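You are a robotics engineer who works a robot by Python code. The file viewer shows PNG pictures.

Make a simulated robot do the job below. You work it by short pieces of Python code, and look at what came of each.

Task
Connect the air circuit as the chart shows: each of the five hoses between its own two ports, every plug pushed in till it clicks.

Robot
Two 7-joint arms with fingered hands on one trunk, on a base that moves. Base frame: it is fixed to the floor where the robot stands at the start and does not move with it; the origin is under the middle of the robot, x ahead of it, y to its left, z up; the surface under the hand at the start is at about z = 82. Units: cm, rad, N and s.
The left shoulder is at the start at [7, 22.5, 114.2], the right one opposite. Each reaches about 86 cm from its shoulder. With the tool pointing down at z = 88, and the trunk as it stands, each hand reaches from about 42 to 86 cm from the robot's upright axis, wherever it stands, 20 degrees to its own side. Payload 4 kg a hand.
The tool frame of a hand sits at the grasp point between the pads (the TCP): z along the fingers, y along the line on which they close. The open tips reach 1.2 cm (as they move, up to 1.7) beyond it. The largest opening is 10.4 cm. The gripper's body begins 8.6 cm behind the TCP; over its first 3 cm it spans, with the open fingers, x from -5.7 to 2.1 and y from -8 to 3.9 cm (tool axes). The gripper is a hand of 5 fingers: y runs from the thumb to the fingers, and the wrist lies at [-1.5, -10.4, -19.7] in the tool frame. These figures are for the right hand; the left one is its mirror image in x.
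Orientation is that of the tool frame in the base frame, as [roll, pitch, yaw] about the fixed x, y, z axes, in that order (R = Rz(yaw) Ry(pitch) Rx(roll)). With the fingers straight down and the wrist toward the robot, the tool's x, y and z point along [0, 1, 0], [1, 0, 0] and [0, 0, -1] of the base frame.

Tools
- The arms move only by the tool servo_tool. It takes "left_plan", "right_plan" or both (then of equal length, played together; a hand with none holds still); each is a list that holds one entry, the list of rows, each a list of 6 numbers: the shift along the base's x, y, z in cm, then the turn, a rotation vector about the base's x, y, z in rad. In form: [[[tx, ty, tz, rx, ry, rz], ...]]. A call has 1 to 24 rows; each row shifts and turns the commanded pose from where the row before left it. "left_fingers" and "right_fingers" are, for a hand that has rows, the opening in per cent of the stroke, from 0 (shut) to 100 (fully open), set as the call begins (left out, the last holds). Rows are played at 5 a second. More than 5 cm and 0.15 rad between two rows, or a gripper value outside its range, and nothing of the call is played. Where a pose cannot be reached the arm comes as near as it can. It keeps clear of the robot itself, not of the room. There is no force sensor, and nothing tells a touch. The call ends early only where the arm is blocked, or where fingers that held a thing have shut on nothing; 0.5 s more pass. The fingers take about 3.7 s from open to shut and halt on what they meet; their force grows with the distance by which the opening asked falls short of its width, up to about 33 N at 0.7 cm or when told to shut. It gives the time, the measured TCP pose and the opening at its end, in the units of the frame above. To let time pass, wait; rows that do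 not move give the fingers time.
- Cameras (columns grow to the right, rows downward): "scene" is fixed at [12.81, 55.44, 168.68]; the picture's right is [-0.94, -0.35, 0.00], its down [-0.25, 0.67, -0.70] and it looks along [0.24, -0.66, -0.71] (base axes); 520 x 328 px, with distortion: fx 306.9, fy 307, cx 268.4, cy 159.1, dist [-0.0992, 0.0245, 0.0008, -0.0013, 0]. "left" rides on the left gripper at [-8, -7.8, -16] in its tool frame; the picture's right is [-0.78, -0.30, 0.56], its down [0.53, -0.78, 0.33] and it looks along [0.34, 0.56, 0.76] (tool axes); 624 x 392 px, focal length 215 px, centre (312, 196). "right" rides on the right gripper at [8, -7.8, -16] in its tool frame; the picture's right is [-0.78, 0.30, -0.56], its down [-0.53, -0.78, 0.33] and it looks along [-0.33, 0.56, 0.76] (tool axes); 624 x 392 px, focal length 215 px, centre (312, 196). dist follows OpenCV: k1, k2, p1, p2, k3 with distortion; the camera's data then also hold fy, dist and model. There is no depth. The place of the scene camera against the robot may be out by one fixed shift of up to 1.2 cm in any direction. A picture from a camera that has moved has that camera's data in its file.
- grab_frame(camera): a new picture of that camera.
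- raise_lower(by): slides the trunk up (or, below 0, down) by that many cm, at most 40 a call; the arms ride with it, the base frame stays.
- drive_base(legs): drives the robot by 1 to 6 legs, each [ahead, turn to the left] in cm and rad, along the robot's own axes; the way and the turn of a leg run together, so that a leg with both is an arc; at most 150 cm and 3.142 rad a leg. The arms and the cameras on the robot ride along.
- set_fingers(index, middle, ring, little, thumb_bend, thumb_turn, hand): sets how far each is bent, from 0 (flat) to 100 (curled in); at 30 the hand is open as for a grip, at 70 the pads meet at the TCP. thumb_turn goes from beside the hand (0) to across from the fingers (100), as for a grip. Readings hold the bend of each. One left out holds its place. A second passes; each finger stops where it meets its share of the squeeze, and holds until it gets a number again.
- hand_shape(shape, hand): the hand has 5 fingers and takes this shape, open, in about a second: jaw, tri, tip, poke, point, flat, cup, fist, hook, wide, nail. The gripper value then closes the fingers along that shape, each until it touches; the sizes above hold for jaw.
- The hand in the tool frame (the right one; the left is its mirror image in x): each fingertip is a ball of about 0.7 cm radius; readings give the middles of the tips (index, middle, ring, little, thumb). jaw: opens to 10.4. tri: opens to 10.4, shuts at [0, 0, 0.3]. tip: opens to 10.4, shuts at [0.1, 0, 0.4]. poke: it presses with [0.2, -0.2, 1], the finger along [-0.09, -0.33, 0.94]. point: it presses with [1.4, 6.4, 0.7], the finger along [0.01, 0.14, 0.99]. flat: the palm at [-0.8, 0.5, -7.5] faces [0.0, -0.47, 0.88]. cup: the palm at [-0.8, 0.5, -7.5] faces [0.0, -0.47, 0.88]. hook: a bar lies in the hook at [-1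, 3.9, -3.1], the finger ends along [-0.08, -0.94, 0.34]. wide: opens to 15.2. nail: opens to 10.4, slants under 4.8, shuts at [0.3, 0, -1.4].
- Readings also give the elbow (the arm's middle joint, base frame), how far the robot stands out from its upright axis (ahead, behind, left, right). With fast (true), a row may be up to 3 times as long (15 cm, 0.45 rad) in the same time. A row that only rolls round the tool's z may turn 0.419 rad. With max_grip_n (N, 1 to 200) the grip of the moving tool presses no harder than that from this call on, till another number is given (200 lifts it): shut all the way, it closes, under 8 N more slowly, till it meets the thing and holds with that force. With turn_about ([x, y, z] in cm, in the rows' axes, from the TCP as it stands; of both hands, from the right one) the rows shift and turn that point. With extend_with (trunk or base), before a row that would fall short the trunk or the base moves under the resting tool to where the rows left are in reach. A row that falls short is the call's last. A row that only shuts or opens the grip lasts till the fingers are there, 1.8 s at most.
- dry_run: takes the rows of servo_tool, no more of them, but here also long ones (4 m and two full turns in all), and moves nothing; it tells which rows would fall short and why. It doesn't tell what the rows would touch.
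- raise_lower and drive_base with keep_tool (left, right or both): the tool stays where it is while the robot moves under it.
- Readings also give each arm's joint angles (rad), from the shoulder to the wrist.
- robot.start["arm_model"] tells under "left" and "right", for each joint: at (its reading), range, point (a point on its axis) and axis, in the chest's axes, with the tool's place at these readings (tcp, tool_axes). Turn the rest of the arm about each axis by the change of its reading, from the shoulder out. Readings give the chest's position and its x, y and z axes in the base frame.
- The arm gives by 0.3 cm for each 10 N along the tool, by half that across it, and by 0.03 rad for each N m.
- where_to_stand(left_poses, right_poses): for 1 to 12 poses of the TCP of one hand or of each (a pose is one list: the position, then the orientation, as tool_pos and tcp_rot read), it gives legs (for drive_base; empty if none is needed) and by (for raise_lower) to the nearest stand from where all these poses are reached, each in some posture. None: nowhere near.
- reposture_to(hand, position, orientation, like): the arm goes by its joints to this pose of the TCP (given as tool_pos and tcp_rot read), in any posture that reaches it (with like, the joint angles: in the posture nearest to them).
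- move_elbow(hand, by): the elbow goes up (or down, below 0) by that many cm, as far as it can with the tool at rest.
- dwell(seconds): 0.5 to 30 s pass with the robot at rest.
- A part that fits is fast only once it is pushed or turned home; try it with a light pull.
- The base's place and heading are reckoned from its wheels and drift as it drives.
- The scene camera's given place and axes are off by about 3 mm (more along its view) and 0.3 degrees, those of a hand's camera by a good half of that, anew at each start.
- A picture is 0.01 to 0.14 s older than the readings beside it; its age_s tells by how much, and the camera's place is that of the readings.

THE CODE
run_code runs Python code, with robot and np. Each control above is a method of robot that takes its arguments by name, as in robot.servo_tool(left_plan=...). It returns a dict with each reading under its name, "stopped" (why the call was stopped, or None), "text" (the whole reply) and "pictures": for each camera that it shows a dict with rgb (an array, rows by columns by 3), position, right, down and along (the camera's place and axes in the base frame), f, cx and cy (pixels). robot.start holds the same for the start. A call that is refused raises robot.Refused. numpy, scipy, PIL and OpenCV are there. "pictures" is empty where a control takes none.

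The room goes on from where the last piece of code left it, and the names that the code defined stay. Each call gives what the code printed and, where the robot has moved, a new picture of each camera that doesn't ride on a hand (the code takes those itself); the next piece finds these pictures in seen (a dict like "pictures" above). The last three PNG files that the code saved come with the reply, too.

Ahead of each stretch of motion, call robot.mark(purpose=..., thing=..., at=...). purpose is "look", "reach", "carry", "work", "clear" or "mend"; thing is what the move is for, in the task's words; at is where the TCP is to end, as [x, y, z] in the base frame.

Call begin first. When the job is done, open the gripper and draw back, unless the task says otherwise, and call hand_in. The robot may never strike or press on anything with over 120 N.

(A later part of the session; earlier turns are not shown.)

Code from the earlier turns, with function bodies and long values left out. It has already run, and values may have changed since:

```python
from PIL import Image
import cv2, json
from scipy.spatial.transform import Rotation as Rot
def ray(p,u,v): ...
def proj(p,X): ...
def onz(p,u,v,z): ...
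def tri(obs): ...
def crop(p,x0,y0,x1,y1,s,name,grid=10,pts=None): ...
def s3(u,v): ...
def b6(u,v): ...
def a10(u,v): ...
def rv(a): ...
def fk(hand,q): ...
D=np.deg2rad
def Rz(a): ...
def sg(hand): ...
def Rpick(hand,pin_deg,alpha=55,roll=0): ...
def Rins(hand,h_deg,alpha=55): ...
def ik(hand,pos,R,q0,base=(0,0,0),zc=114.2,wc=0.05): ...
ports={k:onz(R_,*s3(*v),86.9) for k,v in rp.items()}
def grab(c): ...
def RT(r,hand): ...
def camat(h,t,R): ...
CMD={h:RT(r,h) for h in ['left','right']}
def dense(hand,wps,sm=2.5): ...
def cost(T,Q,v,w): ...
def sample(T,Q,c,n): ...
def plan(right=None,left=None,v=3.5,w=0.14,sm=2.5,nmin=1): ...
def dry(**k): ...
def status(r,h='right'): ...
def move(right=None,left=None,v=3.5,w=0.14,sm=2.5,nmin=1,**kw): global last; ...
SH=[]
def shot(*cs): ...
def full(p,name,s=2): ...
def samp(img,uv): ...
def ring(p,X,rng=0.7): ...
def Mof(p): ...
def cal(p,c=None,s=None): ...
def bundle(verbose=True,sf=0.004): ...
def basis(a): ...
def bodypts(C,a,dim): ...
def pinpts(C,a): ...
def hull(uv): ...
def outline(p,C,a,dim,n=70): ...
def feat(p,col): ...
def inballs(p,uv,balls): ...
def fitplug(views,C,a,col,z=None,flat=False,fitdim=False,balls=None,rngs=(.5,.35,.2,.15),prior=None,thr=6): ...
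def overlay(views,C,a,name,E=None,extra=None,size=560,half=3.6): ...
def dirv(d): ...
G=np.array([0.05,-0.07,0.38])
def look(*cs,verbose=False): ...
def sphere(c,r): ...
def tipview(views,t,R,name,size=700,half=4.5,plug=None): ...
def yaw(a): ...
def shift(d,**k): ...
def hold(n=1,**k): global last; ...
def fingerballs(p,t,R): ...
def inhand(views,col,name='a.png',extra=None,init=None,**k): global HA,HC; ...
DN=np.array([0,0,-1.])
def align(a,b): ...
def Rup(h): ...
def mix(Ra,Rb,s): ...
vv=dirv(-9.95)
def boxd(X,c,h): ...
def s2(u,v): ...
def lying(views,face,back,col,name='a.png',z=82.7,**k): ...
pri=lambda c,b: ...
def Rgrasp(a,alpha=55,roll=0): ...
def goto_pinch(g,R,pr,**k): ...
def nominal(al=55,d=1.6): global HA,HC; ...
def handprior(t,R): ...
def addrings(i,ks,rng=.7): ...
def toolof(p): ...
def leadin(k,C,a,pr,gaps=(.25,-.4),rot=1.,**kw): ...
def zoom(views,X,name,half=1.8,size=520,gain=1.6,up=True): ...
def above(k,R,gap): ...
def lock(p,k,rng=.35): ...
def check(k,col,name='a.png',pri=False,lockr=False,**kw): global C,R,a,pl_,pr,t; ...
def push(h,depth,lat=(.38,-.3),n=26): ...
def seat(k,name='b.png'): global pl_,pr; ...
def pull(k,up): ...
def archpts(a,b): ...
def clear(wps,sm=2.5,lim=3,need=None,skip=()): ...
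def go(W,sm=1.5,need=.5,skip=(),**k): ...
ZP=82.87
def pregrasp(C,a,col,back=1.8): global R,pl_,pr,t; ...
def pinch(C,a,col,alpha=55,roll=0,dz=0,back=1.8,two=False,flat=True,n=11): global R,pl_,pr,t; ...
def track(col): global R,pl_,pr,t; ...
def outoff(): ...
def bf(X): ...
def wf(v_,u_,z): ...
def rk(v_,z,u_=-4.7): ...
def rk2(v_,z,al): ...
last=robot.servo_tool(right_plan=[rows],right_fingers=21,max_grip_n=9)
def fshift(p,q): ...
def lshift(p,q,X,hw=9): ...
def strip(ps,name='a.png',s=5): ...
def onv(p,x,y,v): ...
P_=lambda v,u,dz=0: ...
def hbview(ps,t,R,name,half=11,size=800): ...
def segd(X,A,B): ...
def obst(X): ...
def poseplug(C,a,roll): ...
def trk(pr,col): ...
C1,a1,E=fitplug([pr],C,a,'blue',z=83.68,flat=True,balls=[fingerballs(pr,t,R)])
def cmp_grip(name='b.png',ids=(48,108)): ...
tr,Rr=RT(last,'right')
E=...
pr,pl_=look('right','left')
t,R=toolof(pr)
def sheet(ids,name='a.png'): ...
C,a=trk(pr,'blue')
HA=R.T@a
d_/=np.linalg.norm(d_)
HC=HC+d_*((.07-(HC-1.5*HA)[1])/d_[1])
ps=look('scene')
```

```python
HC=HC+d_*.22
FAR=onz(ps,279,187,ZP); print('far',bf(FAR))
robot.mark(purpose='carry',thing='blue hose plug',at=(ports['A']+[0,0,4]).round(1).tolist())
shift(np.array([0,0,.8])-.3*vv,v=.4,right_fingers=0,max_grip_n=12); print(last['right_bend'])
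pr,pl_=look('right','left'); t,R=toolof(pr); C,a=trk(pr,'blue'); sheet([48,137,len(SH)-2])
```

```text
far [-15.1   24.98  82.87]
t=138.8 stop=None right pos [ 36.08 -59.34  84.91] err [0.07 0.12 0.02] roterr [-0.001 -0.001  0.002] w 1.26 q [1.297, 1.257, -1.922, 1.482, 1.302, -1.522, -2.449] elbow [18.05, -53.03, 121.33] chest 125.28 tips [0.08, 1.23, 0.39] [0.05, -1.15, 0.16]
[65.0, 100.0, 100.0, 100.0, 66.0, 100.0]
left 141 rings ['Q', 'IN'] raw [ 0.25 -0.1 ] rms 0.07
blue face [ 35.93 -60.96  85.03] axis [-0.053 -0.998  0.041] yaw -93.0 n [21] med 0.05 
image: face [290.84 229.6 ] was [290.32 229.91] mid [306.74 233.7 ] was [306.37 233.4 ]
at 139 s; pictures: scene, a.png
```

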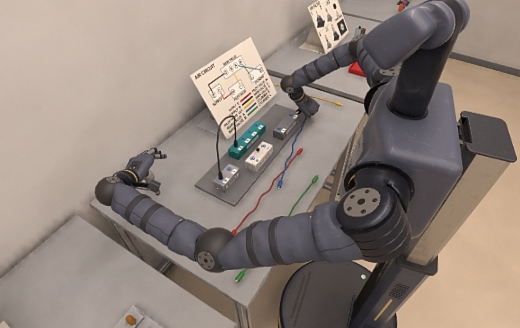

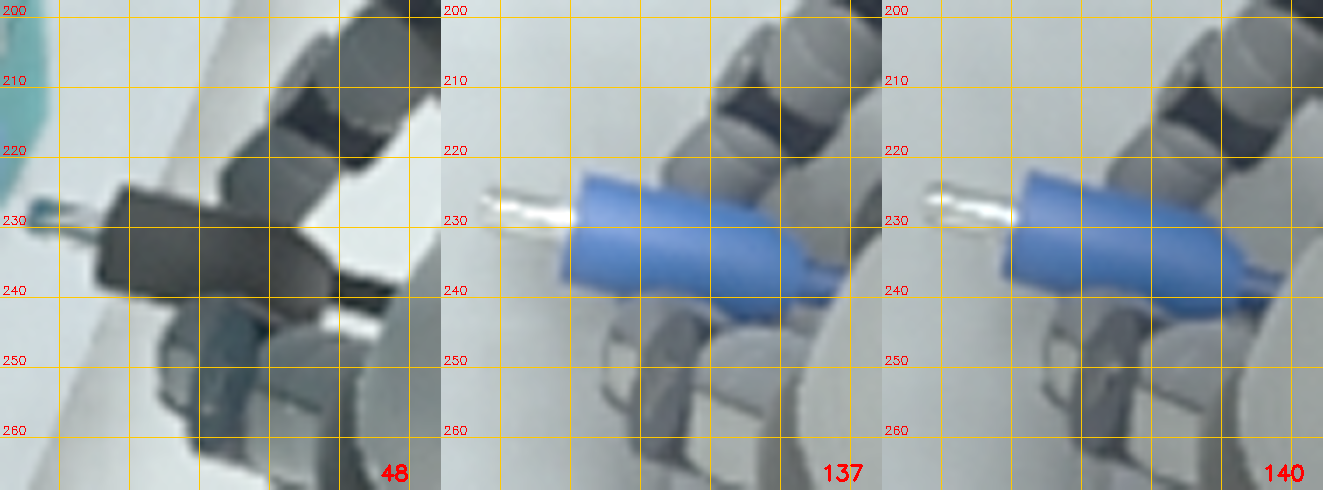

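```python
def avec(psi,th): return dirv(psi)*np.cos(D(th))+DN*np.sin(D(th))
def wp(v,u,z,psi,th,rho):
    """plug's middle at (v,u,z), pin azimuth psi, nose down th, hand rolled rho"""
    al=np.degrees(np.arctan2(HA[0],HA[2])); a=avec(psi,th); a0=dirv(psi)
    R=rv(np.cross([0,0,1.],a0)*D(th))@Rpick('right',psi,al,rho); R=align(R@HA,a)@R
    return wf(v,u,z)-R@(HC-1.5*HA),R
HA=R.T@a; HC=R.T@(C-t); print(HA,HC)
WA=[wp(-7,-18.5,86.2,-90,13,-20),wp(-7.5,-14.5,87.7,-89,38,-30),wp(-6,-9,91.8,-85,63,-48),wp(2,0,93,-66,84,-92),wp(9.3,8,91.3,-45,90,-133)]
clear(WA,sm=1.5); dry(right=WA,sm=1.5)
print(yaw(WA[-1][1][:,2]))
go(WA[:2],sm=1.2,v=1.6,w=.1)
pr,pl_,ps=look('right','left','scene'); t,R=toolof(pr); C,a=trk(pr,'blue'); sheet([137,140,len(SH)-3]); crop(ps,215,85,345,205,7,'b.png')
```

```text
[ 0.872 -0.078  0.483] [1.448 0.026 0.862]
clearance {'table': (1.3, 'tips', 0.0), 'cyl': (2.5, 'tips', 0.35), 'rod': (1.2, 'thumb', 0.0), 'board': (1.2, 'tips', 0.0)}
rows 18 every row is in reach
right fingertips at the last pose, as now bent (base frame): [[54.9, -32.0, 91.4], [49.9, -34.0, 95.1], [50.2, -34.4, 96.9], [50.4, -34.5, 98.2], [54.9, -34.4, 91.4]]
4.463915208547085
clearance {'table': (1.3, 'tips', 0.0), 'cyl': (2.7, 'tips', 0.94), 'rod': (1.2, 'thumb', 0.0), 'board': (1.2, 'tips', 0.0)}
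rows 7 every row is in reach
right fingertips at the last pose, as now bent (base frame): [[33.4, -52.0, 87.2], [32.4, -52.3, 93.6], [32.9, -50.9, 94.7], [33.1, -49.8, 95.4], [35.4, -52.7, 88.2]]
t=141.3 stop=None right pos [ 34.44 -52.33  87.96] err [0.09 0.14 0.05] roterr [-0.003 -0.002 -0.001] w 1.25 q [1.307, 1.58, -1.794, 1.607, 1.871, -1.299, -2.964] elbow [8.6, -55.66, 124.43] chest 125.28 tips [0.17, 1.29, 0.38] [0.05, -1.15, 0.16]
left 143 rings ['Q', 'IN'] raw [ 0.2  -0.05] rms 0.05
blue face [ 34.41 -53.47  87.08] axis [ 0.021 -0.793 -0.609] yaw -88.5 n [21] med 0.04 
image: face [290.65 229.93] was [290.84 229.6 ] mid [306.59 233.88] was [306.74 233.7 ]
at 142 s; pictures: scene, a.png, b.png
```

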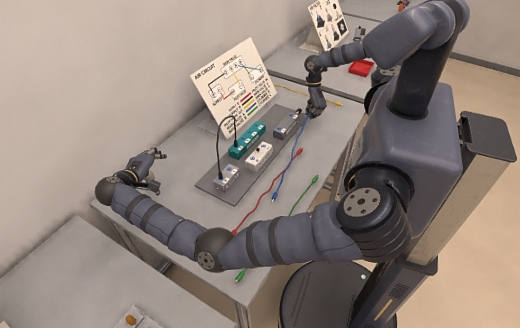

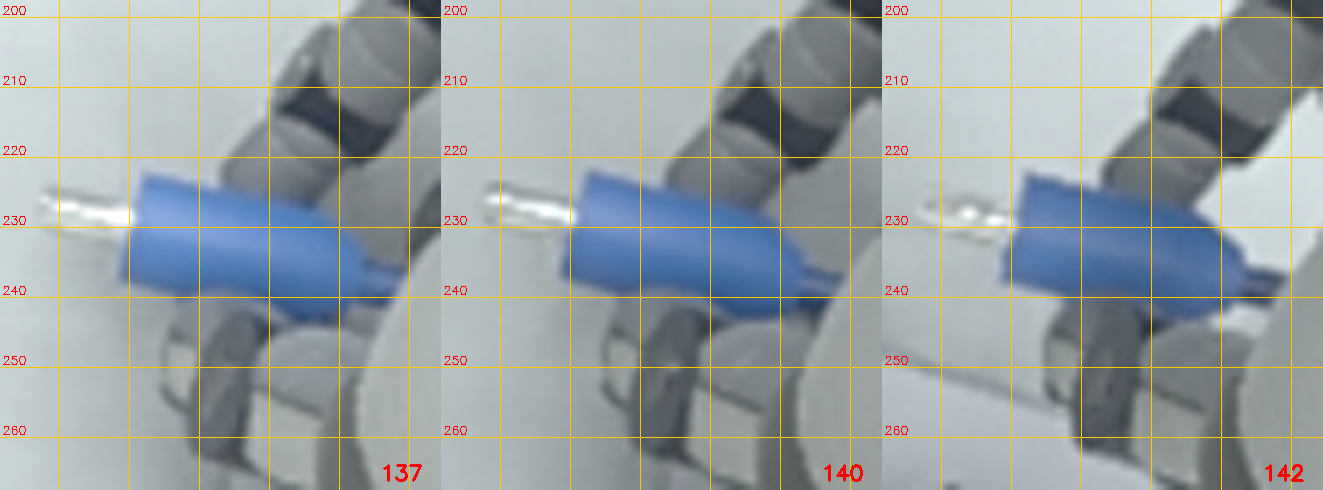

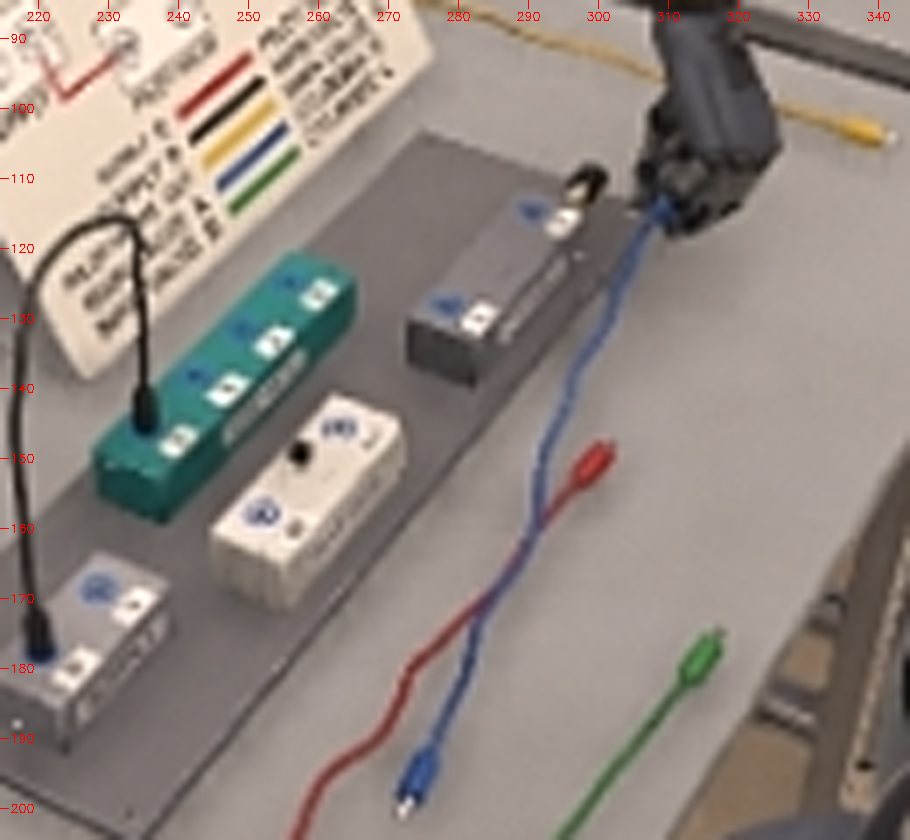

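```python
WA=[wp(-6,-9,91.8,-86,61,-52),wp(2,0,93,-70,83,-90),wp(9.3,8,91.1,-50,90,-129)]
go(WA,sm=1.5,v=2.2,w=.11)
check('A','blue',lockr=True); sheet([140,142,len(SH)-2],'c.png')
```

```text
clearance {'cyl': (2.5, 'tips', 0.08)}
rows 13 right hand would fall short: row 6, 7, 8, 9, 11 (row 6: joint 3, 7 at its end (1 is at the shoulder); short by 2.7 cm and 0.14 rad; another posture of the arm reaches the last pose; with extend_with the robot looks for a place from which the rows are in reach)
right fingertips at the last pose, as now bent (base frame): [[54.9, -32.0, 91.1], [49.9, -33.9, 94.9], [50.2, -34.3, 96.7], [50.4, -34.4, 98.0], [54.9, -34.4, 91.1]]
Traceback (most recent call last):
  File "code99", line 2, in <module>
    go(WA,sm=1.5,v=2.2,w=.11)
    ~~^^^^^^^^^^^^^^^^^^^^^^^
  File "code39", line 19, in go
    clear(W,sm=sm,need=need,skip=skip); o=dry(right=W,sm=sm); assert o['text'].startswith('every'); move(right=W,sm=sm,**k)
                                                                     ~~~~~~~~~~~~~~~~~~~~^^^^^^^^^
AssertionError
at 144 s; pictures: scene
```

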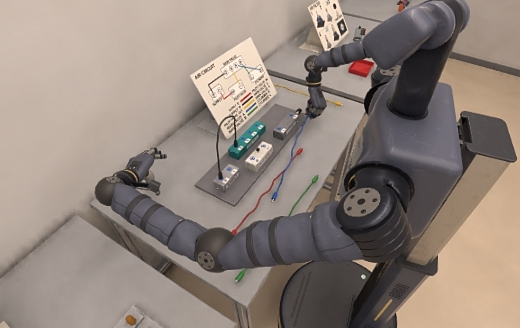

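```python
for r1,r2 in [(-62,-105),(-72,-115),(-82,-120)]:
    WA=[wp(-6,-9,91.8,-86,61,r1),wp(2,0,93,-70,83,r2),wp(9.3,8,91.1,-50,90,-129)]
    o=dry(right=WA,sm=1.5)
print([ (j['range']) for j in robot.start['arm_model']['right']['joints']] if 'joints' in robot.start['arm_model']['right'] else robot.start['arm_model']['right'].keys())
pr=look('right'); C,a=trk(pr,'blue')
```

```text
rows 14 right hand would fall short: row 9, 10, 11, 12, 13, 14 (row 9: joint 3, 7 at its end (1 is at the shoulder); short by 1.8 cm and 0.087 rad; another posture of the arm reaches the last pose; with extend_with the robot looks for a place from which the rows are in reach)
right fingertips at the last pose, as now bent (base frame): [[54.9, -32.0, 91.1], [49.9, -33.9, 94.9], [50.2, -34.3, 96.7], [50.4, -34.4, 98.0], [54.9, -34.4, 91.1]]
rows 15 right hand would fall short: row 10, 11, 12, 13, 14, 15 (row 10: joint 3, 7 at its end (1 is at the shoulder); short by 0.9 cm and 0.052 rad; another posture of the arm reaches the last pose; with extend_with the robot looks for a place from which the rows are in reach)
right fingertips at the last pose, as now bent (base frame): [[54.9, -32.0, 91.1], [49.9, -33.9, 94.9], [50.2, -34.3, 96.7], [50.4, -34.4, 97.9], [54.9, -34.4, 91.1]]
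rows 16 right hand would fall short: row 11, 12, 13, 14, 15, 16 (row 11: joint 3, 7 at its end (1 is at the shoulder); short by 1.0 cm and 0.052 rad; another posture of the arm reaches the last pose; with extend_with the robot looks for a place from which the rows are in reach)
right fingertips at the last pose, as now bent (base frame): [[54.9, -32.0, 91.2], [49.9, -33.9, 95.0], [50.2, -34.3, 96.7], [50.4, -34.4, 98.0], [54.9, -34.4, 91.1]]
dict_keys(['at', 'range', 'point', 'axis', 'slides', 'tcp', 'tool_axes'])
blue face [ 34.32 -53.47  87.  ] axis [-0.028 -0.776 -0.63 ] yaw -92.0 n [24] med 0.05 
image: face [290.63 229.03] was [290.84 229.6 ] mid [306.31 233.79] was [306.74 233.7 ]
at 147 s; pictures: scene
```

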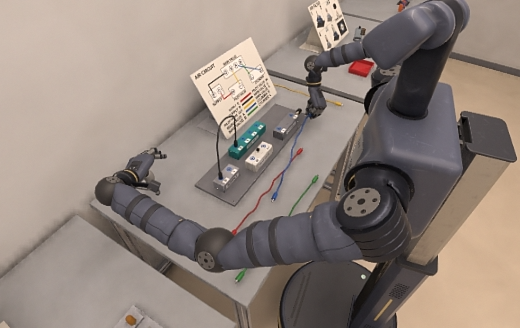

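```python
AM=robot.start['arm_model']['right']
AM=robot.start['arm_model']; RG=np.array(AM['right']['range'])
def jac(q,f):
    f0=f(q); return f0,np.stack([(f(q+1e-5*np.eye(7)[i])-f0)/1e-5 for i in range(7)],1)
def nullcurve(pos,R,q0,zc=125.3,base=(0,0,0),hand='right',n=70,st=.09):
    Rb=Rz(base[2]); p=Rb.T@(np.array(pos)-[base[0],base[1],zc]); Rr=Rb.T@R
    def f(q):
        t,Rq,_=fk(hand,q); return np.r_[t-p,20*Rot.from_matrix(Rq@Rr.T).as_rotvec()]
    def corr(q,k):
        for _ in range(k):
            e,J=jac(q,f); d=-J.T@np.linalg.solve(J@J.T+1e-3*np.eye(6),e); q=q+d*min(1,.3/max(abs(d).max(),1e-9))
        return q,J
    q0,J0=corr(np.array(q0,float),14); out=[q0]
    if np.linalg.norm(f(q0))>.1: return np.array(out)*np.nan
    for s in (1,-1):
        q=q0; J=J0; nv=s*np.linalg.svd(J0)[2][-1]
        for _ in range(n):
            m=np.linalg.svd(J)[2][-1]; nv=m*np.sign(m@nv); q,J=corr(q+st*nv,1)
            out.append(q) if s>0 else out.insert(0,q)
            if np.max(np.maximum(RG[:,0]-q,q-RG[:,1]))>.35: break
    return np.array(out)
def marg(Q): return np.minimum(Q-RG[:,0],RG[:,1]-Q).min(-1)
def scanpath(W,q=None,zc=None,base=(0,0,0),sm=1.5,v=5,w=.25):
    q=np.array(last['right_joint angles']) if q is None else q; zc=zc or last['chest position'][2]
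    rows,Ts,Qs=plan(right=W,v=v,w=w,sm=sm)['right']
    for i in range(len(Ts)):
        Q=nullcurve(Ts[i],Qs[i].as_matrix(),q,zc,base); m=marg(Q); ok=np.where(m>.03)[0]
        if not len(ok): print(i,'none'); continue
        q=Q[m.argmax()]; el=lambda q:(fk('right',q)[2][3]+[0,0,zc]).round(0)
        print(i,'best',q.round(2),round(m.max(),2),el(q),'ends',el(Q[ok[0]]),el(Q[ok[-1]]))
WA=[wp(-6,-9,91.8,-86,61,-62),wp(2,0,93,-70,83,-105),wp(9.3,8,91.1,-50,90,-129)]
scanpath(WA)
```

```text
0 best [ 2.01  1.58 -2.49  1.6   1.87 -1.31 -2.97] 0.03 [  8. -55. 124.] ends [  8. -55. 124.] [  8. -55. 124.]
1 best [ 2.1   1.64 -2.53  1.61  1.9  -1.3  -2.97] 0.03 [  7. -55. 123.] ends [  7. -55. 124.] [  7. -55. 123.]
2 best [ 2.14  1.76 -2.49  1.65  1.96 -1.28 -2.96] 0.04 [  4. -55. 121.] ends [  4. -55. 122.] [  3. -55. 121.]
3 best [ 2.84  2.37 -2.48  1.69  1.52 -1.81 -2.83] 0.08 [  2. -46. 103.] ends [  0. -54. 120.] [  3. -45. 101.]
4 best [ 2.84  2.44 -2.46  1.73  1.61 -1.67 -2.71] 0.1 [  1. -45. 101.] ends [ -0. -54. 119.] [  3. -43. 100.]
5 best [ 2.87  2.52 -2.52  1.76  1.65 -1.49 -2.58] 0.05 [  1. -43. 100.] ends [  1. -43. 100.] [  1. -43. 100.]
6 none
7 none
8 none
9 none
at 147 s; pictures: none, as the robot has not moved
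```

```python
scanpath(WA,q=np.array([0,1.4,-.49,1.6,1.8,-1.4,-2.96]))
Q=nullcurve(*CMD['right'],[0,1.4,-.49,1.6,1.8,-1.4,-2.96])
for q in Q[::5]: print(q.round(2),(fk('right',q)[2][3]+[0,0,125.3]).round(1))
```

```text
0 best [ 2.05  1.58 -2.53  1.6   1.87 -1.31 -2.97] 0.03 [  8. -55. 124.] ends [  8. -55. 124.] [  8. -55. 124.]
1 best [ 2.07  1.64 -2.51  1.61  1.9  -1.3  -2.97] 0.03 [  7. -55. 123.] ends [  7. -55. 123.] [  7. -55. 123.]
2 best [ 2.18  1.77 -2.52  1.65  1.95 -1.29 -2.96] 0.05 [  3. -55. 121.] ends [  4. -55. 121.] [  3. -55. 121.]
3 best [ 2.87  2.39 -2.47  1.69  1.49 -1.84 -2.83] 0.1 [  2. -46. 102.] ends [  0. -54. 119.] [  3. -45. 101.]
4 best [ 2.83  2.43 -2.47  1.73  1.62 -1.66 -2.72] 0.1 [  1. -45. 102.] ends [ -0. -54. 119.] [  2. -43. 100.]
5 best [ 2.86  2.51 -2.52  1.76  1.66 -1.47 -2.58] 0.04 [  1. -43. 100.] ends [  1. -43. 100.] [  1. -43. 100.]
6 none
7 none
8 none
9 none
[ 2.51  1.61 -2.96  1.6   1.84 -1.33 -2.96] [  8.  -55.5 123.5]
[ 2.18  1.58 -2.66  1.6   1.86 -1.31 -2.97] [  8.4 -55.5 124.2]
[ 1.86  1.58 -2.34  1.6   1.87 -1.3  -2.97] [  8.5 -55.5 124.3]
[ 1.54  1.58 -2.03  1.6   1.87 -1.3  -2.97] [  8.5 -55.5 124.4]
[ 1.22  1.58 -1.71  1.6   1.88 -1.3  -2.97] [  8.5 -55.5 124.5]
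[ 0.9   1.58 -1.39  1.6   1.88 -1.3  -2.97] [  8.6 -55.5 124.5]
[ 0.58  1.58 -1.08  1.6   1.88 -1.29 -2.97] [  8.6 -55.5 124.6]
[ 0.26  1.58 -0.76  1.6   1.88 -1.29 -2.98] [  8.7 -55.5 124.7]
[-0.06  1.59 -0.45  1.6   1.89 -1.28 -2.98] [  8.8 -55.5 124.8]
[-0.39  1.62 -0.15  1.6   1.93 -1.25 -2.99] [  9.3 -55.4 125.8]
[-0.59  1.81 -0.15  1.6   2.16 -1.06 -3.09] [ 12.9 -54.6 130.5]
[-0.71  2.01 -0.25  1.6   2.45 -0.91 -3.27] [ 17.4 -52.5 134.3]
at 147 s; pictures: none, as the robot has not moved
```

```python
def natural(pos,R,zc=125.3,base=(0,0,0)):
    for q0 in ([0.2,.8,-.8,1.7,1.6,-1.4,-2.3],[0.2,.8,-.5,1.9,2.2,-.8,-1.5],[.5,.6,-1.,1.5,1.3,-1.8,-2.8]):
        Q=nullcurve(pos,R,q0,zc,base,n=50)
        if np.isfinite(Q).all():
            Q=Q[(Q[:,1]<1.56)&(marg(Q)>.03)]
            if len(Q): return Q
    return None
def scan2(W,zc=125.3,base=(0,0,0),sm=1.5):
    rows,Ts,Qs=plan(right=W,v=5,w=.25,sm=sm)['right']
    for i in range(len(Ts)):
        Q=natural(Ts[i],Qs[i].as_matrix(),zc,base)
        if Q is None: print(i,'none'); continue
        el=lambda q:(fk('right',q)[2][3]+[0,0,zc]).round(0); q=Q[marg(Q).argmax()]
        print(i,q.round(2),marg(q).round(2),el(q),'ends',el(Q[0]),el(Q[-1]))
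scan2(WA); print(); scan2(WA,zc=133)
```

```text
0 none
1 none
2 [-0.39  1.02  0.49  1.65  1.57 -1.71 -2.88] 0.12 [  2. -51. 109.] ends [  4. -55. 122.] [  4. -47. 103.]
3 [-0.34  0.81  0.65  1.69  1.56 -1.76 -2.83] 0.18 [  1. -47. 104.] ends [  0. -54. 119.] [  4. -44. 100.]
4 [-0.28  0.68  0.69  1.73  1.59 -1.7  -2.71] 0.29 [  2. -44. 101.] ends [ -1. -54. 119.] [  6. -39.  97.]
5 [-0.23  0.57  0.65  1.76  1.6  -1.55 -2.57] 0.43 [  2. -41.  99.] ends [  1. -54. 119.] [ 10. -33.  94.]
6 [-0.18  0.46  0.61  1.8   1.57 -1.39 -2.45] 0.55 [  4. -38.  96.] ends [  2. -54. 116.] [ 15. -27.  94.]
7 [-0.14  0.5   0.44  1.77  1.57 -1.2  -2.37] 0.63 [  5. -39.  97.] ends [  6. -54. 115.] [ 20. -22.  95.]
8 [-0.08  0.55  0.28  1.72  1.59 -1.05 -2.31] 0.69 [  7. -40.  97.] ends [  9. -54. 114.] [ 23. -19.  97.]
9 [-0.04  0.54  0.23  1.69  1.57 -1.02 -2.29] 0.72 [  8. -40.  97.] ends [ 11. -53. 114.] [ 25. -17.  98.]

0 none
1 none
2 none
3 none
4 [-0.31  0.66  0.56  1.57  1.56 -1.55 -2.9 ] 0.1 [  1. -43. 108.] ends [ -1. -50. 116.] [  6. -37. 103.]
5 [-0.24  0.53  0.56  1.59  1.58 -1.46 -2.78] 0.22 [  2. -40. 106.] ends [  1. -51. 117.] [ 12. -30. 101.]
6 [-0.2   0.43  0.52  1.61  1.59 -1.3  -2.68] 0.33 [  3. -37. 104.] ends [  2. -50. 116.] [ 17. -23. 102.]
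7 [-0.12  0.42  0.41  1.57  1.58 -1.19 -2.61] 0.39 [  5. -37. 103.] ends [  5. -50. 115.] [ 22. -20. 104.]
8 [-0.04  0.4   0.31  1.51  1.55 -1.11 -2.56] 0.44 [  8. -36. 103.] ends [  9. -50. 115.] [ 24. -18. 105.]
9 [-0.01  0.4   0.26  1.48  1.55 -1.07 -2.54] 0.46 [  9. -36. 103.] ends [ 10. -50. 114.] [ 25. -17. 106.]
at 147 s; pictures: none, as the robot has not moved
```

```python
def follow(W,q=None,zc=None,base=(0,0,0),sm=1.5,k=.0,pr_=3):
    q=np.array(last['right_joint angles'] if q is None else q,float); zc=zc or last['chest position'][2]
    rows,Ts,Qs=plan(right=W,v=1.5,w=.07,sm=sm)['right']; Rb=Rz(base[2])
    for i in range(len(Ts)):
        p=Rb.T@(Ts[i]-[base[0],base[1],zc]); Rr=Rb.T@Qs[i].as_matrix()
        def f(q):
            t,Rq,_=fk('right',q); return np.r_[t-p,20*Rot.from_matrix(Rq@Rr.T).as_rotvec()]
        for _ in range(3):
            e,J=jac(q,f); q=q-J.T@np.linalg.solve(J@J.T+1e-2*np.eye(6),e)
        if i%pr_==0 or i==len(Ts)-1: print(i,q.round(2),marg(q).round(2),(fk('right',q)[2][3]+[0,0,zc]).round(1))
    return q
W1=[wp(-5.5,-11.5,91.3,-86,41,-36),wp(2,-3,92.5,-72,55,-55)]
follow(W1+[wp(7.5,5,92.5,-62,78,-92),wp(9.3,8,91.1,-55,90,-124)])
```

```text
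0 [ 1.31  1.58 -1.8   1.6   1.88 -1.3  -2.97] 0.03 [  8.5 -55.5 124.4]
3 [ 1.34  1.59 -1.76  1.65  1.9  -1.31 -2.95] 0.06 [  8.  -55.5 124.7]
6 [ 1.36  1.56 -1.74  1.64  2.   -1.28 -2.97] 0.04 [  9.1 -55.5 124.5]
9 [ 1.36  1.5  -1.74  1.58  2.13 -1.22 -3.03] -0.03 [ 11.2 -55.2 124.1]
12 [ 1.33  1.43 -1.73  1.52  2.29 -1.15 -3.1 ] -0.1 [ 13.2 -54.9 123.4]
15 [ 1.27  1.41 -1.73  1.5   2.49 -1.03 -3.13] -0.13 [ 13.9 -54.7 122.8]
18 [ 1.2   1.38 -1.72  1.5   2.72 -0.9  -3.19] -0.19 [ 14.6 -54.5 122. ]
21 [ 1.11  1.35 -1.68  1.53  2.95 -0.76 -3.27] -0.27 [ 15.  -54.3 121.1]
24 [ 1.02  1.35 -1.64  1.61  3.17 -0.57 -3.34] -0.34 [ 14.7 -54.3 120.4]
27 [ 0.89  1.34 -1.53  1.68  3.46 -0.39 -3.51] -0.6 [ 14.5 -54.1 119.3]
28 [ 0.86  1.33 -1.5   1.69  3.51 -0.37 -3.55] -0.65 [ 14.5 -54.1 119. ]
at 147 s; pictures: none, as the robot has not moved
```

```python
cands=[[wp(-5.5,-11.5,91.3,-86,41,-38),wp(2,-3,92.5,-72,55,-60),wp(7.5,5,92.5,-62,78,-97),wp(9.3,8,91.1,-55,90,-124)],
       [wp(-5.5,-11.5,91.3,-86,39,-42),wp(2,-2,92.5,-72,48,-68),wp(7.5,5.5,92.5,-62,70,-108),wp(9.3,8,91.1,-55,90,-124)]]
done=False
for WA in cands:
    clear(WA,sm=1.5,need=.8)
    if dry(right=WA,sm=1.5,v=2.2,w=.11)['text'].startswith('every'):
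        move(right=WA,sm=1.5,v=2.2,w=.11); done=True; break
if done: check('A','blue',lockr=True); sheet([140,142,len(SH)-2],'c.png')
```

```text
clearance {'cyl': (2.4, 'tips', 0.05)}
rows 19 every row is in reach
right fingertips at the last pose, as now bent (base frame): [[54.9, -32.0, 91.1], [49.9, -33.9, 94.9], [50.2, -34.3, 96.7], [50.4, -34.4, 98.0], [54.9, -34.4, 91.1]]
t=154.4 stop=None right pos [ 54.72 -33.34  91.34] err [0.09 0.1  0.06] roterr [0.005 0.003 0.   ] w 1.25 q [0.005, 1.079, -0.33, 1.696, 2.279, -0.476, -2.569] elbow [9.05, -51.4, 109.18] chest 125.28 tips [0.17, 1.29, 0.38] [0.16, -1.01, 0.34]
right 146 rings ['B', 'OUT'] raw [ 0.83 -0.13] rms 0.12
left 147 rings ['Q', 'IN', 'OUT'] raw [ 0.02 -0.04] rms 0.08
lock right A score 14 shift [-0.01  0.02  0.  ]
blue face [ 54.61 -33.09  89.59] axis [-0.053 -0.019 -0.998] yaw -160.6 n [22, 8] med 0.05 
in tool: face [ 1.62 -0.06  0.73] axis [ 0.894 -0.1    0.436] alpha 64.0 pinch behind face 1.56 off [-0.18 -0.16  0.33] | tip [ 54.54 -33.12  88.39]
>> tip-port [-0.15  0.14  1.06] face gap 2.26 tilt [-3.1 -1.1] tool-cmd [0.13 0.26 0.09]
at 155 s; pictures: scene, a.png, b.png, c.png
```

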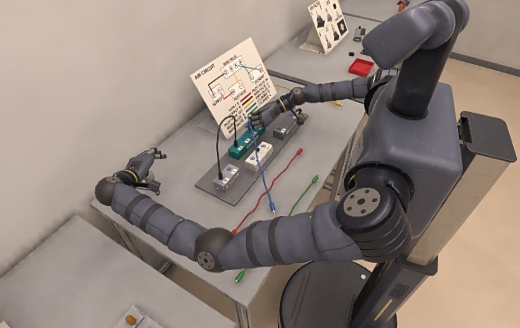

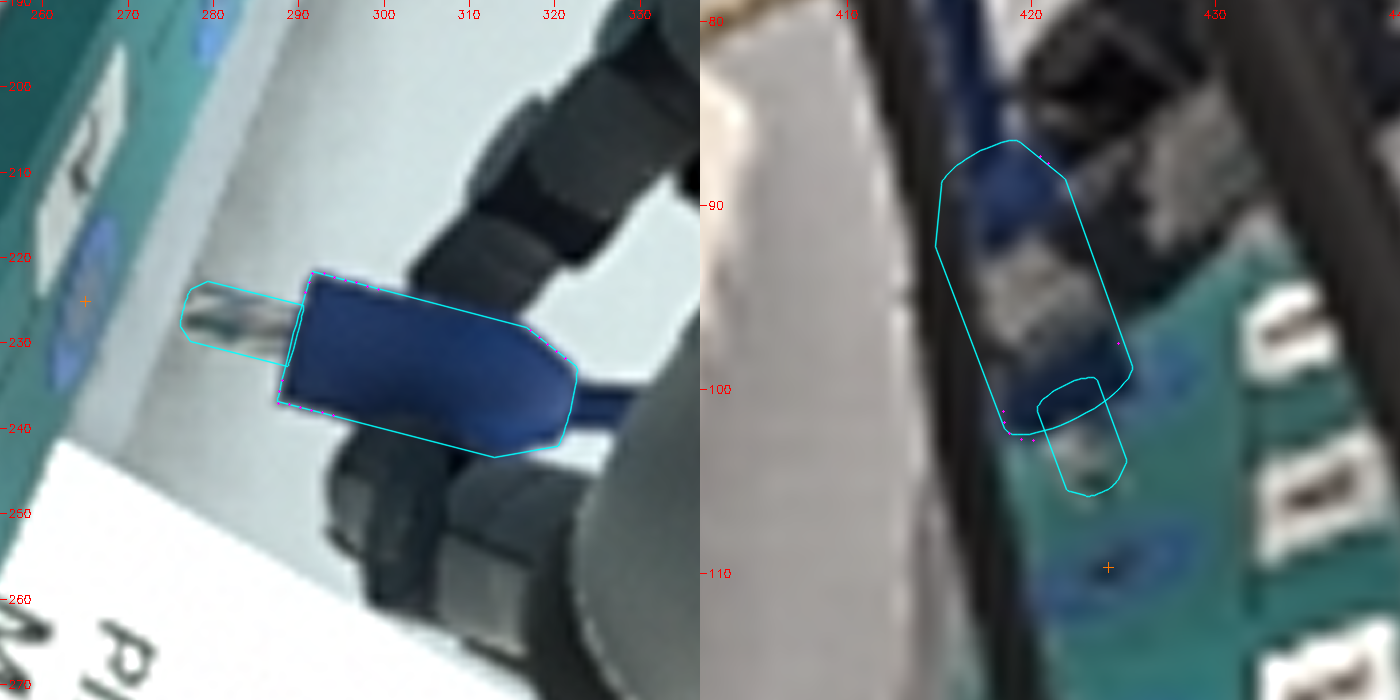

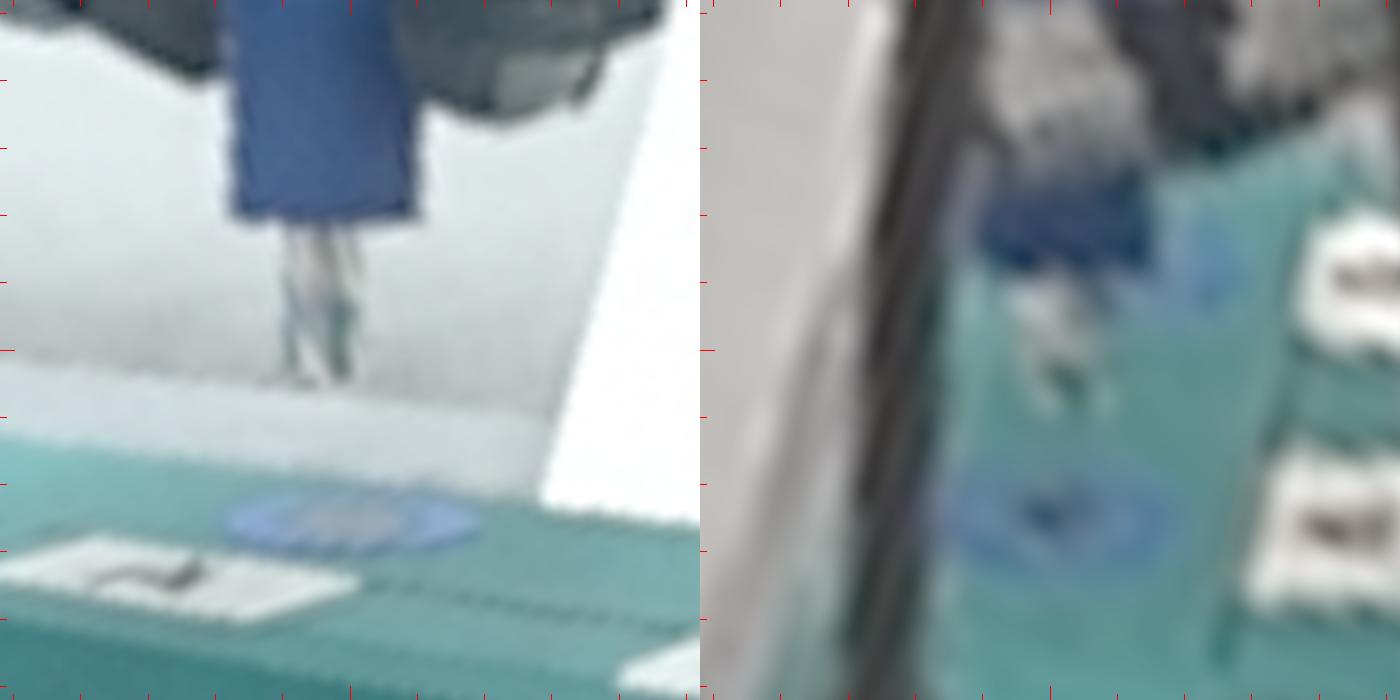

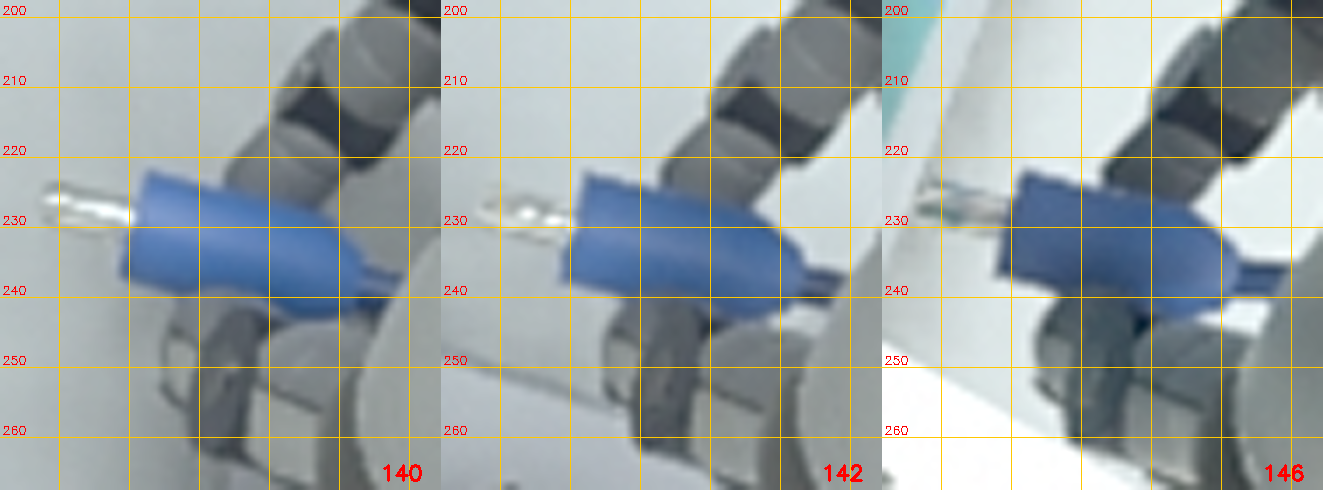

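```python
robot.mark(purpose='work',thing='blue hose plug into main valve A',at=(ports['A']+[0,0,1.7]).round(1).tolist())
leadin('A',C,a,pr,gaps=(.2,-.5),rot=.5); T_IN=CMD['right']
check('A','blue',lockr=True)
```

```text
t=157.0 stop=None right pos [ 54.83 -33.44  89.88] err [0.13 0.17 0.16] roterr [ 0.001 -0.     0.002] w 1.25 q [-0.033, 0.983, -0.248, 1.644, 2.225, -0.543, -2.615] elbow [8.37, -49.68, 106.72] chest 125.3 tips [0.17, 1.29, 0.38] [0.1, -1.14, 0.33]
left 149 rings ['Q', 'IN'] raw [ 0.11 -0.05] rms 0.03
lock right A score 3 shift [-0.06  0.13  0.01]
blue face [ 54.67 -33.44  88.19] axis [-0.064 -0.018 -0.998] yaw -164.5 n [22, 13] med 0.06 
in tool: face [ 1.64 -0.07  0.59] axis [ 0.91  -0.102  0.403] alpha 66.1 pinch behind face 1.54 off [-0.2  -0.15  0.41] | tip [ 54.59 -33.46  86.99]
>> tip-port [-0.11 -0.2  -0.34] face gap 0.86 tilt [-3.6 -1. ] tool-cmd [0.21 0.1  0.2 ]
at 157 s; pictures: scene, a.png, b.png
```

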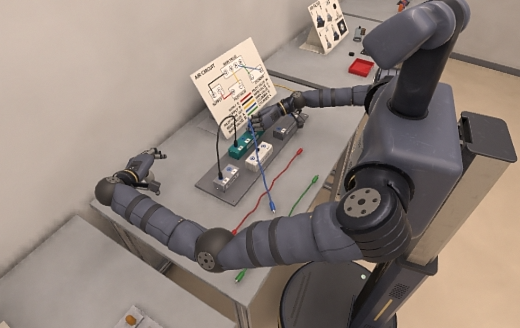

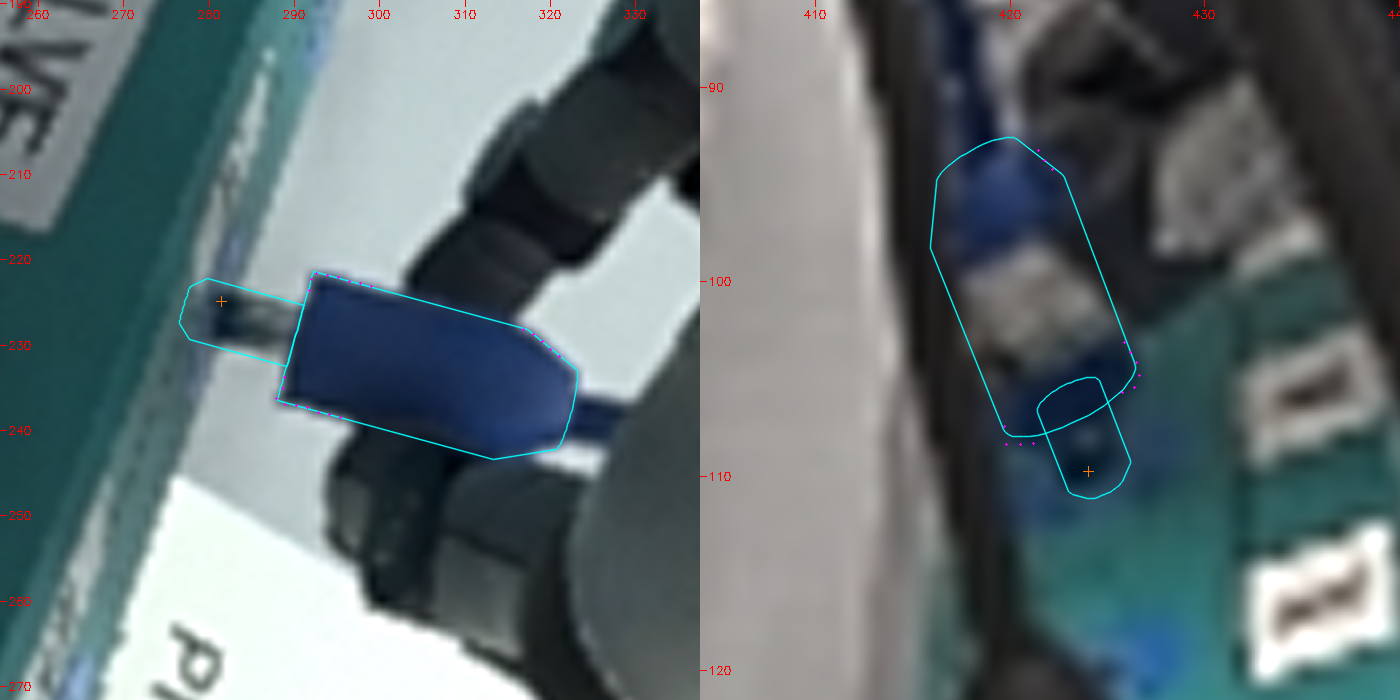

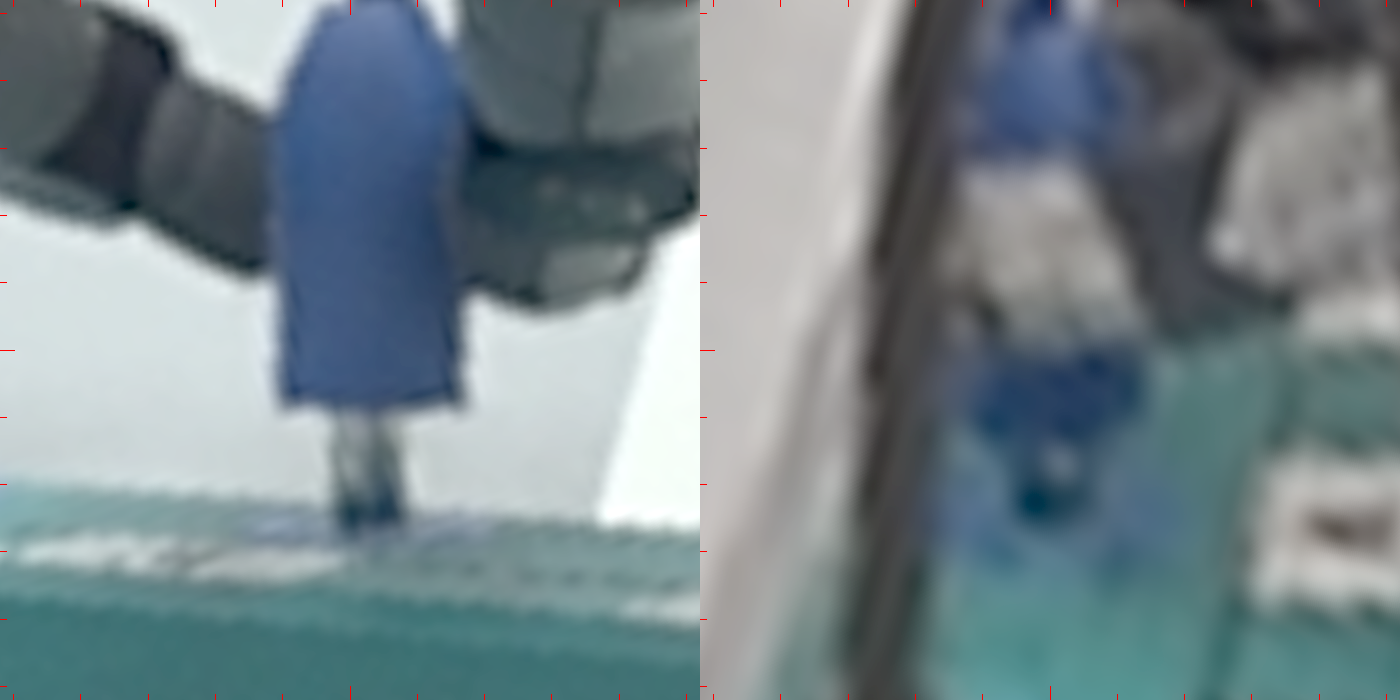

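```python
h=yaw(CMD['right'][1][:,2]); t0,Rc=CMD['right']; clear([(t0+[.3,-.4,-2.1],Rc)],sm=0)
shift([0,0,-.33],v=.4)
push(h,1.42,lat=(.3,-.28),n=24); seat('A'); sheet([148,len(SH)-2,54],'a.png')
```

```text
clearance {'main': (-0.6, 'tips', 0.75), 'pilot': (2.7, 'palm', 0.75), 'cyl': (1.5, 'cam', 0.75), 'board': (2.7, 'cam', 0.75)}
t=157.6 stop=None right pos [ 54.72 -33.47  89.66] err [0.02 0.14 0.27] roterr [ 0.001 -0.     0.002] w 1.25 q [-0.033, 0.976, -0.248, 1.637, 2.224, -0.546, -2.621] elbow [8.53, -49.39, 106.3] chest 125.29 tips [0.14, 1.29, 0.35] [0.1, -1.14, 0.33]
t=159.3 stop=None right pos [ 55.58 -33.64  88.6 ] err [0.56 0.23 0.63] roterr [ 0.004 -0.006 -0.002] w 1.16 q [-0.009, 0.932, -0.25, 1.587, 2.215, -0.574, -2.653] elbow [8.79, -48.79, 105.16] chest 125.29 tips [0.2, 0.77, 0.21] [-0.26, -0.38, -0.03]
left 151 rings ['Q', 'IN', 'OUT'] raw [-0.4   0.71] rms 0.2
tool-cmd [0.5  0.24 0.65] pinch-port [ 1.14 -0.41  1.06]
at 160 s; pictures: scene, b.png, a.png
```

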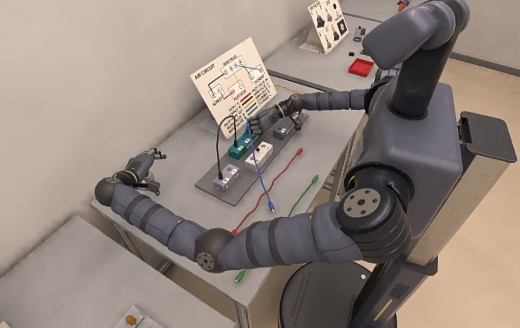

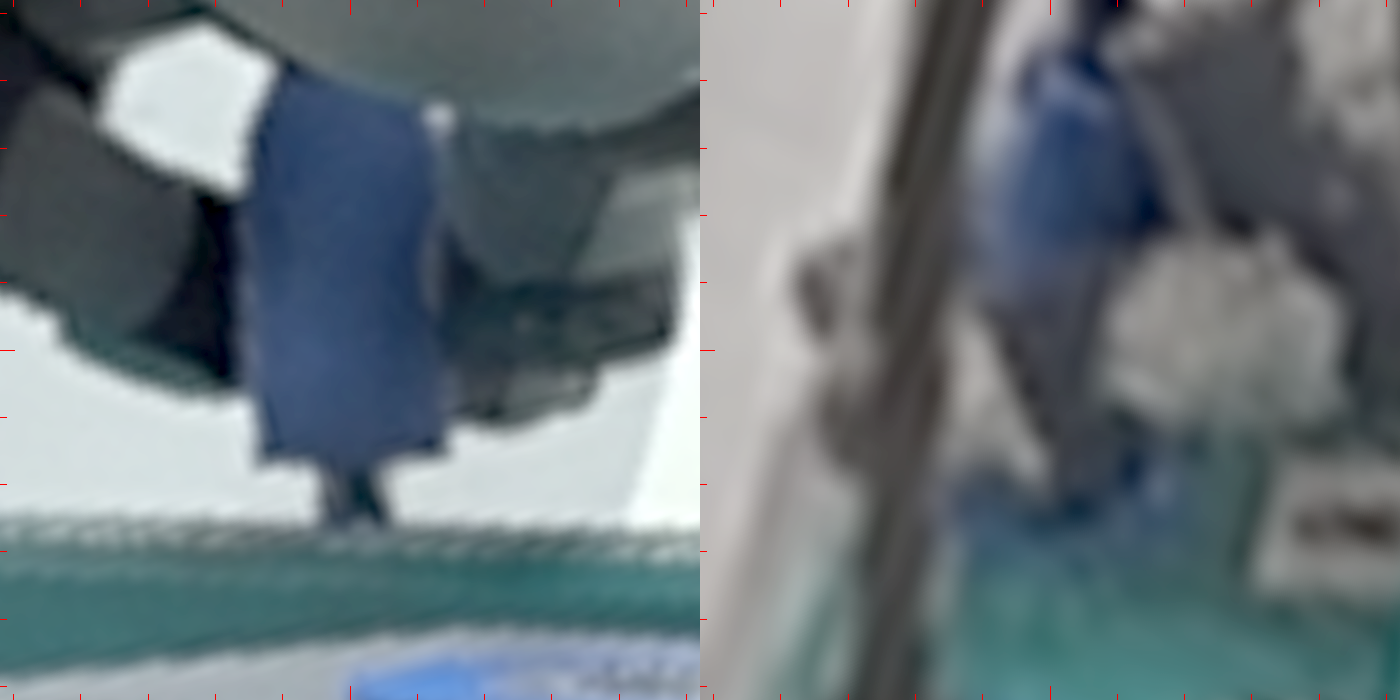

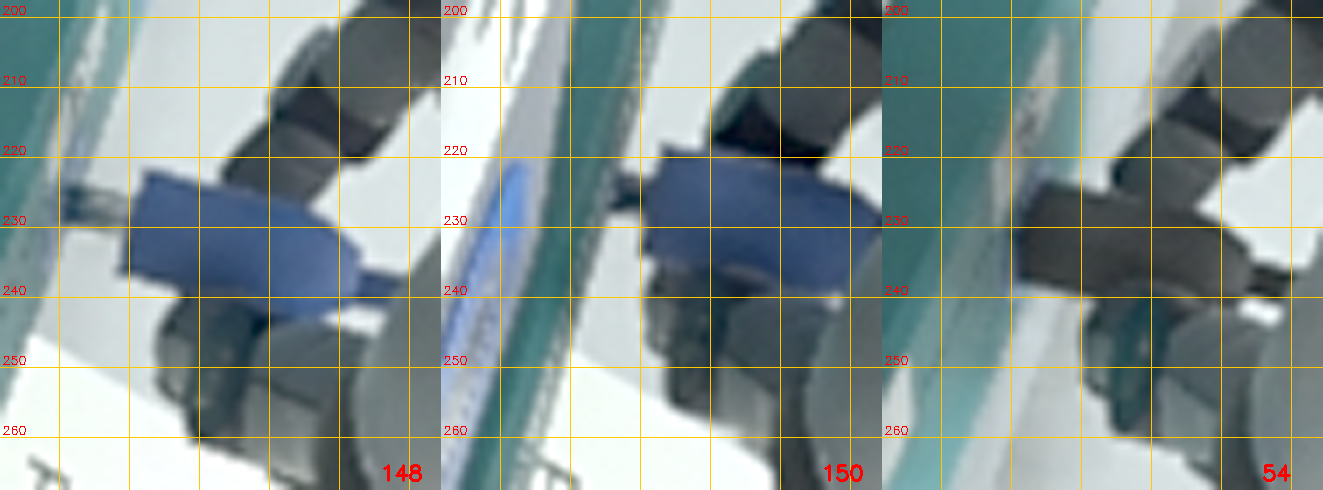

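```python
tg=T_IN[0]+[-.37,0,-.05]
robot.mark(purpose='mend',thing='blue hose plug in main valve A',at=tg.round(1).tolist())
shift([.1,.2,.6],v=.6,right_fingers=19)
move(right=[(tg+[.15,0,-.25],T_IN[1]),(tg,T_IN[1])],v=.4,sm=0)
pr,pl_=look('right','left'); t,R=toolof(pr)
C,a,t,R=inhand([pr,pl_],'blue','a.png',extra=ports['A'],init=(ports['A']+[0,-.1,.5],DN)); print('e',outoff(),C-ports['A']); zoom([pr,pl_],ports['A']+[0,0,1.3],'b.png',2.6,700)
```

```text
t=161.2 stop=None right pos [ 55.23 -33.51  88.64] err [0.11 0.16 0.07] roterr [0.002 0.003 0.003] w 2.1 q [-0.01, 0.944, -0.257, 1.6, 2.204, -0.565, -2.63] elbow [8.7, -48.84, 105.51] chest 125.3 tips [-0.01, 1.69, 0.42] [0.05, -1.84, 0.35]
t=163.2 stop=None right pos [ 54.36 -33.49  89.72] err [0.03 0.12 0.05] roterr [0.002 0.003 0.003] w 2.14 q [-0.056, 0.977, -0.227, 1.655, 2.211, -0.546, -2.608] elbow [7.93, -49.24, 106.32] chest 125.3 tips [-0.01, 1.69, 0.42] [0.05, -1.84, 0.35]
left 153 rings ['Q', 'IN'] raw [ 0.56 -0.34] rms 0.09
blue face [ 54.6  -33.19  87.9 ] axis [ 0.02  -0.057 -0.998] yaw -71.1 n [44, 13] med 0.07 
in tool: face [1.67 0.03 1.14] axis [ 0.868 -0.144  0.475] alpha 61.3 pinch behind face 1.75 off [-0.1  -0.35  0.07] | tip [ 54.62 -33.26  86.7 ]
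e -0.10870990234690986 [-0.097  0.069  0.57 ]
at 163 s; pictures: scene, a.png, b.png
```

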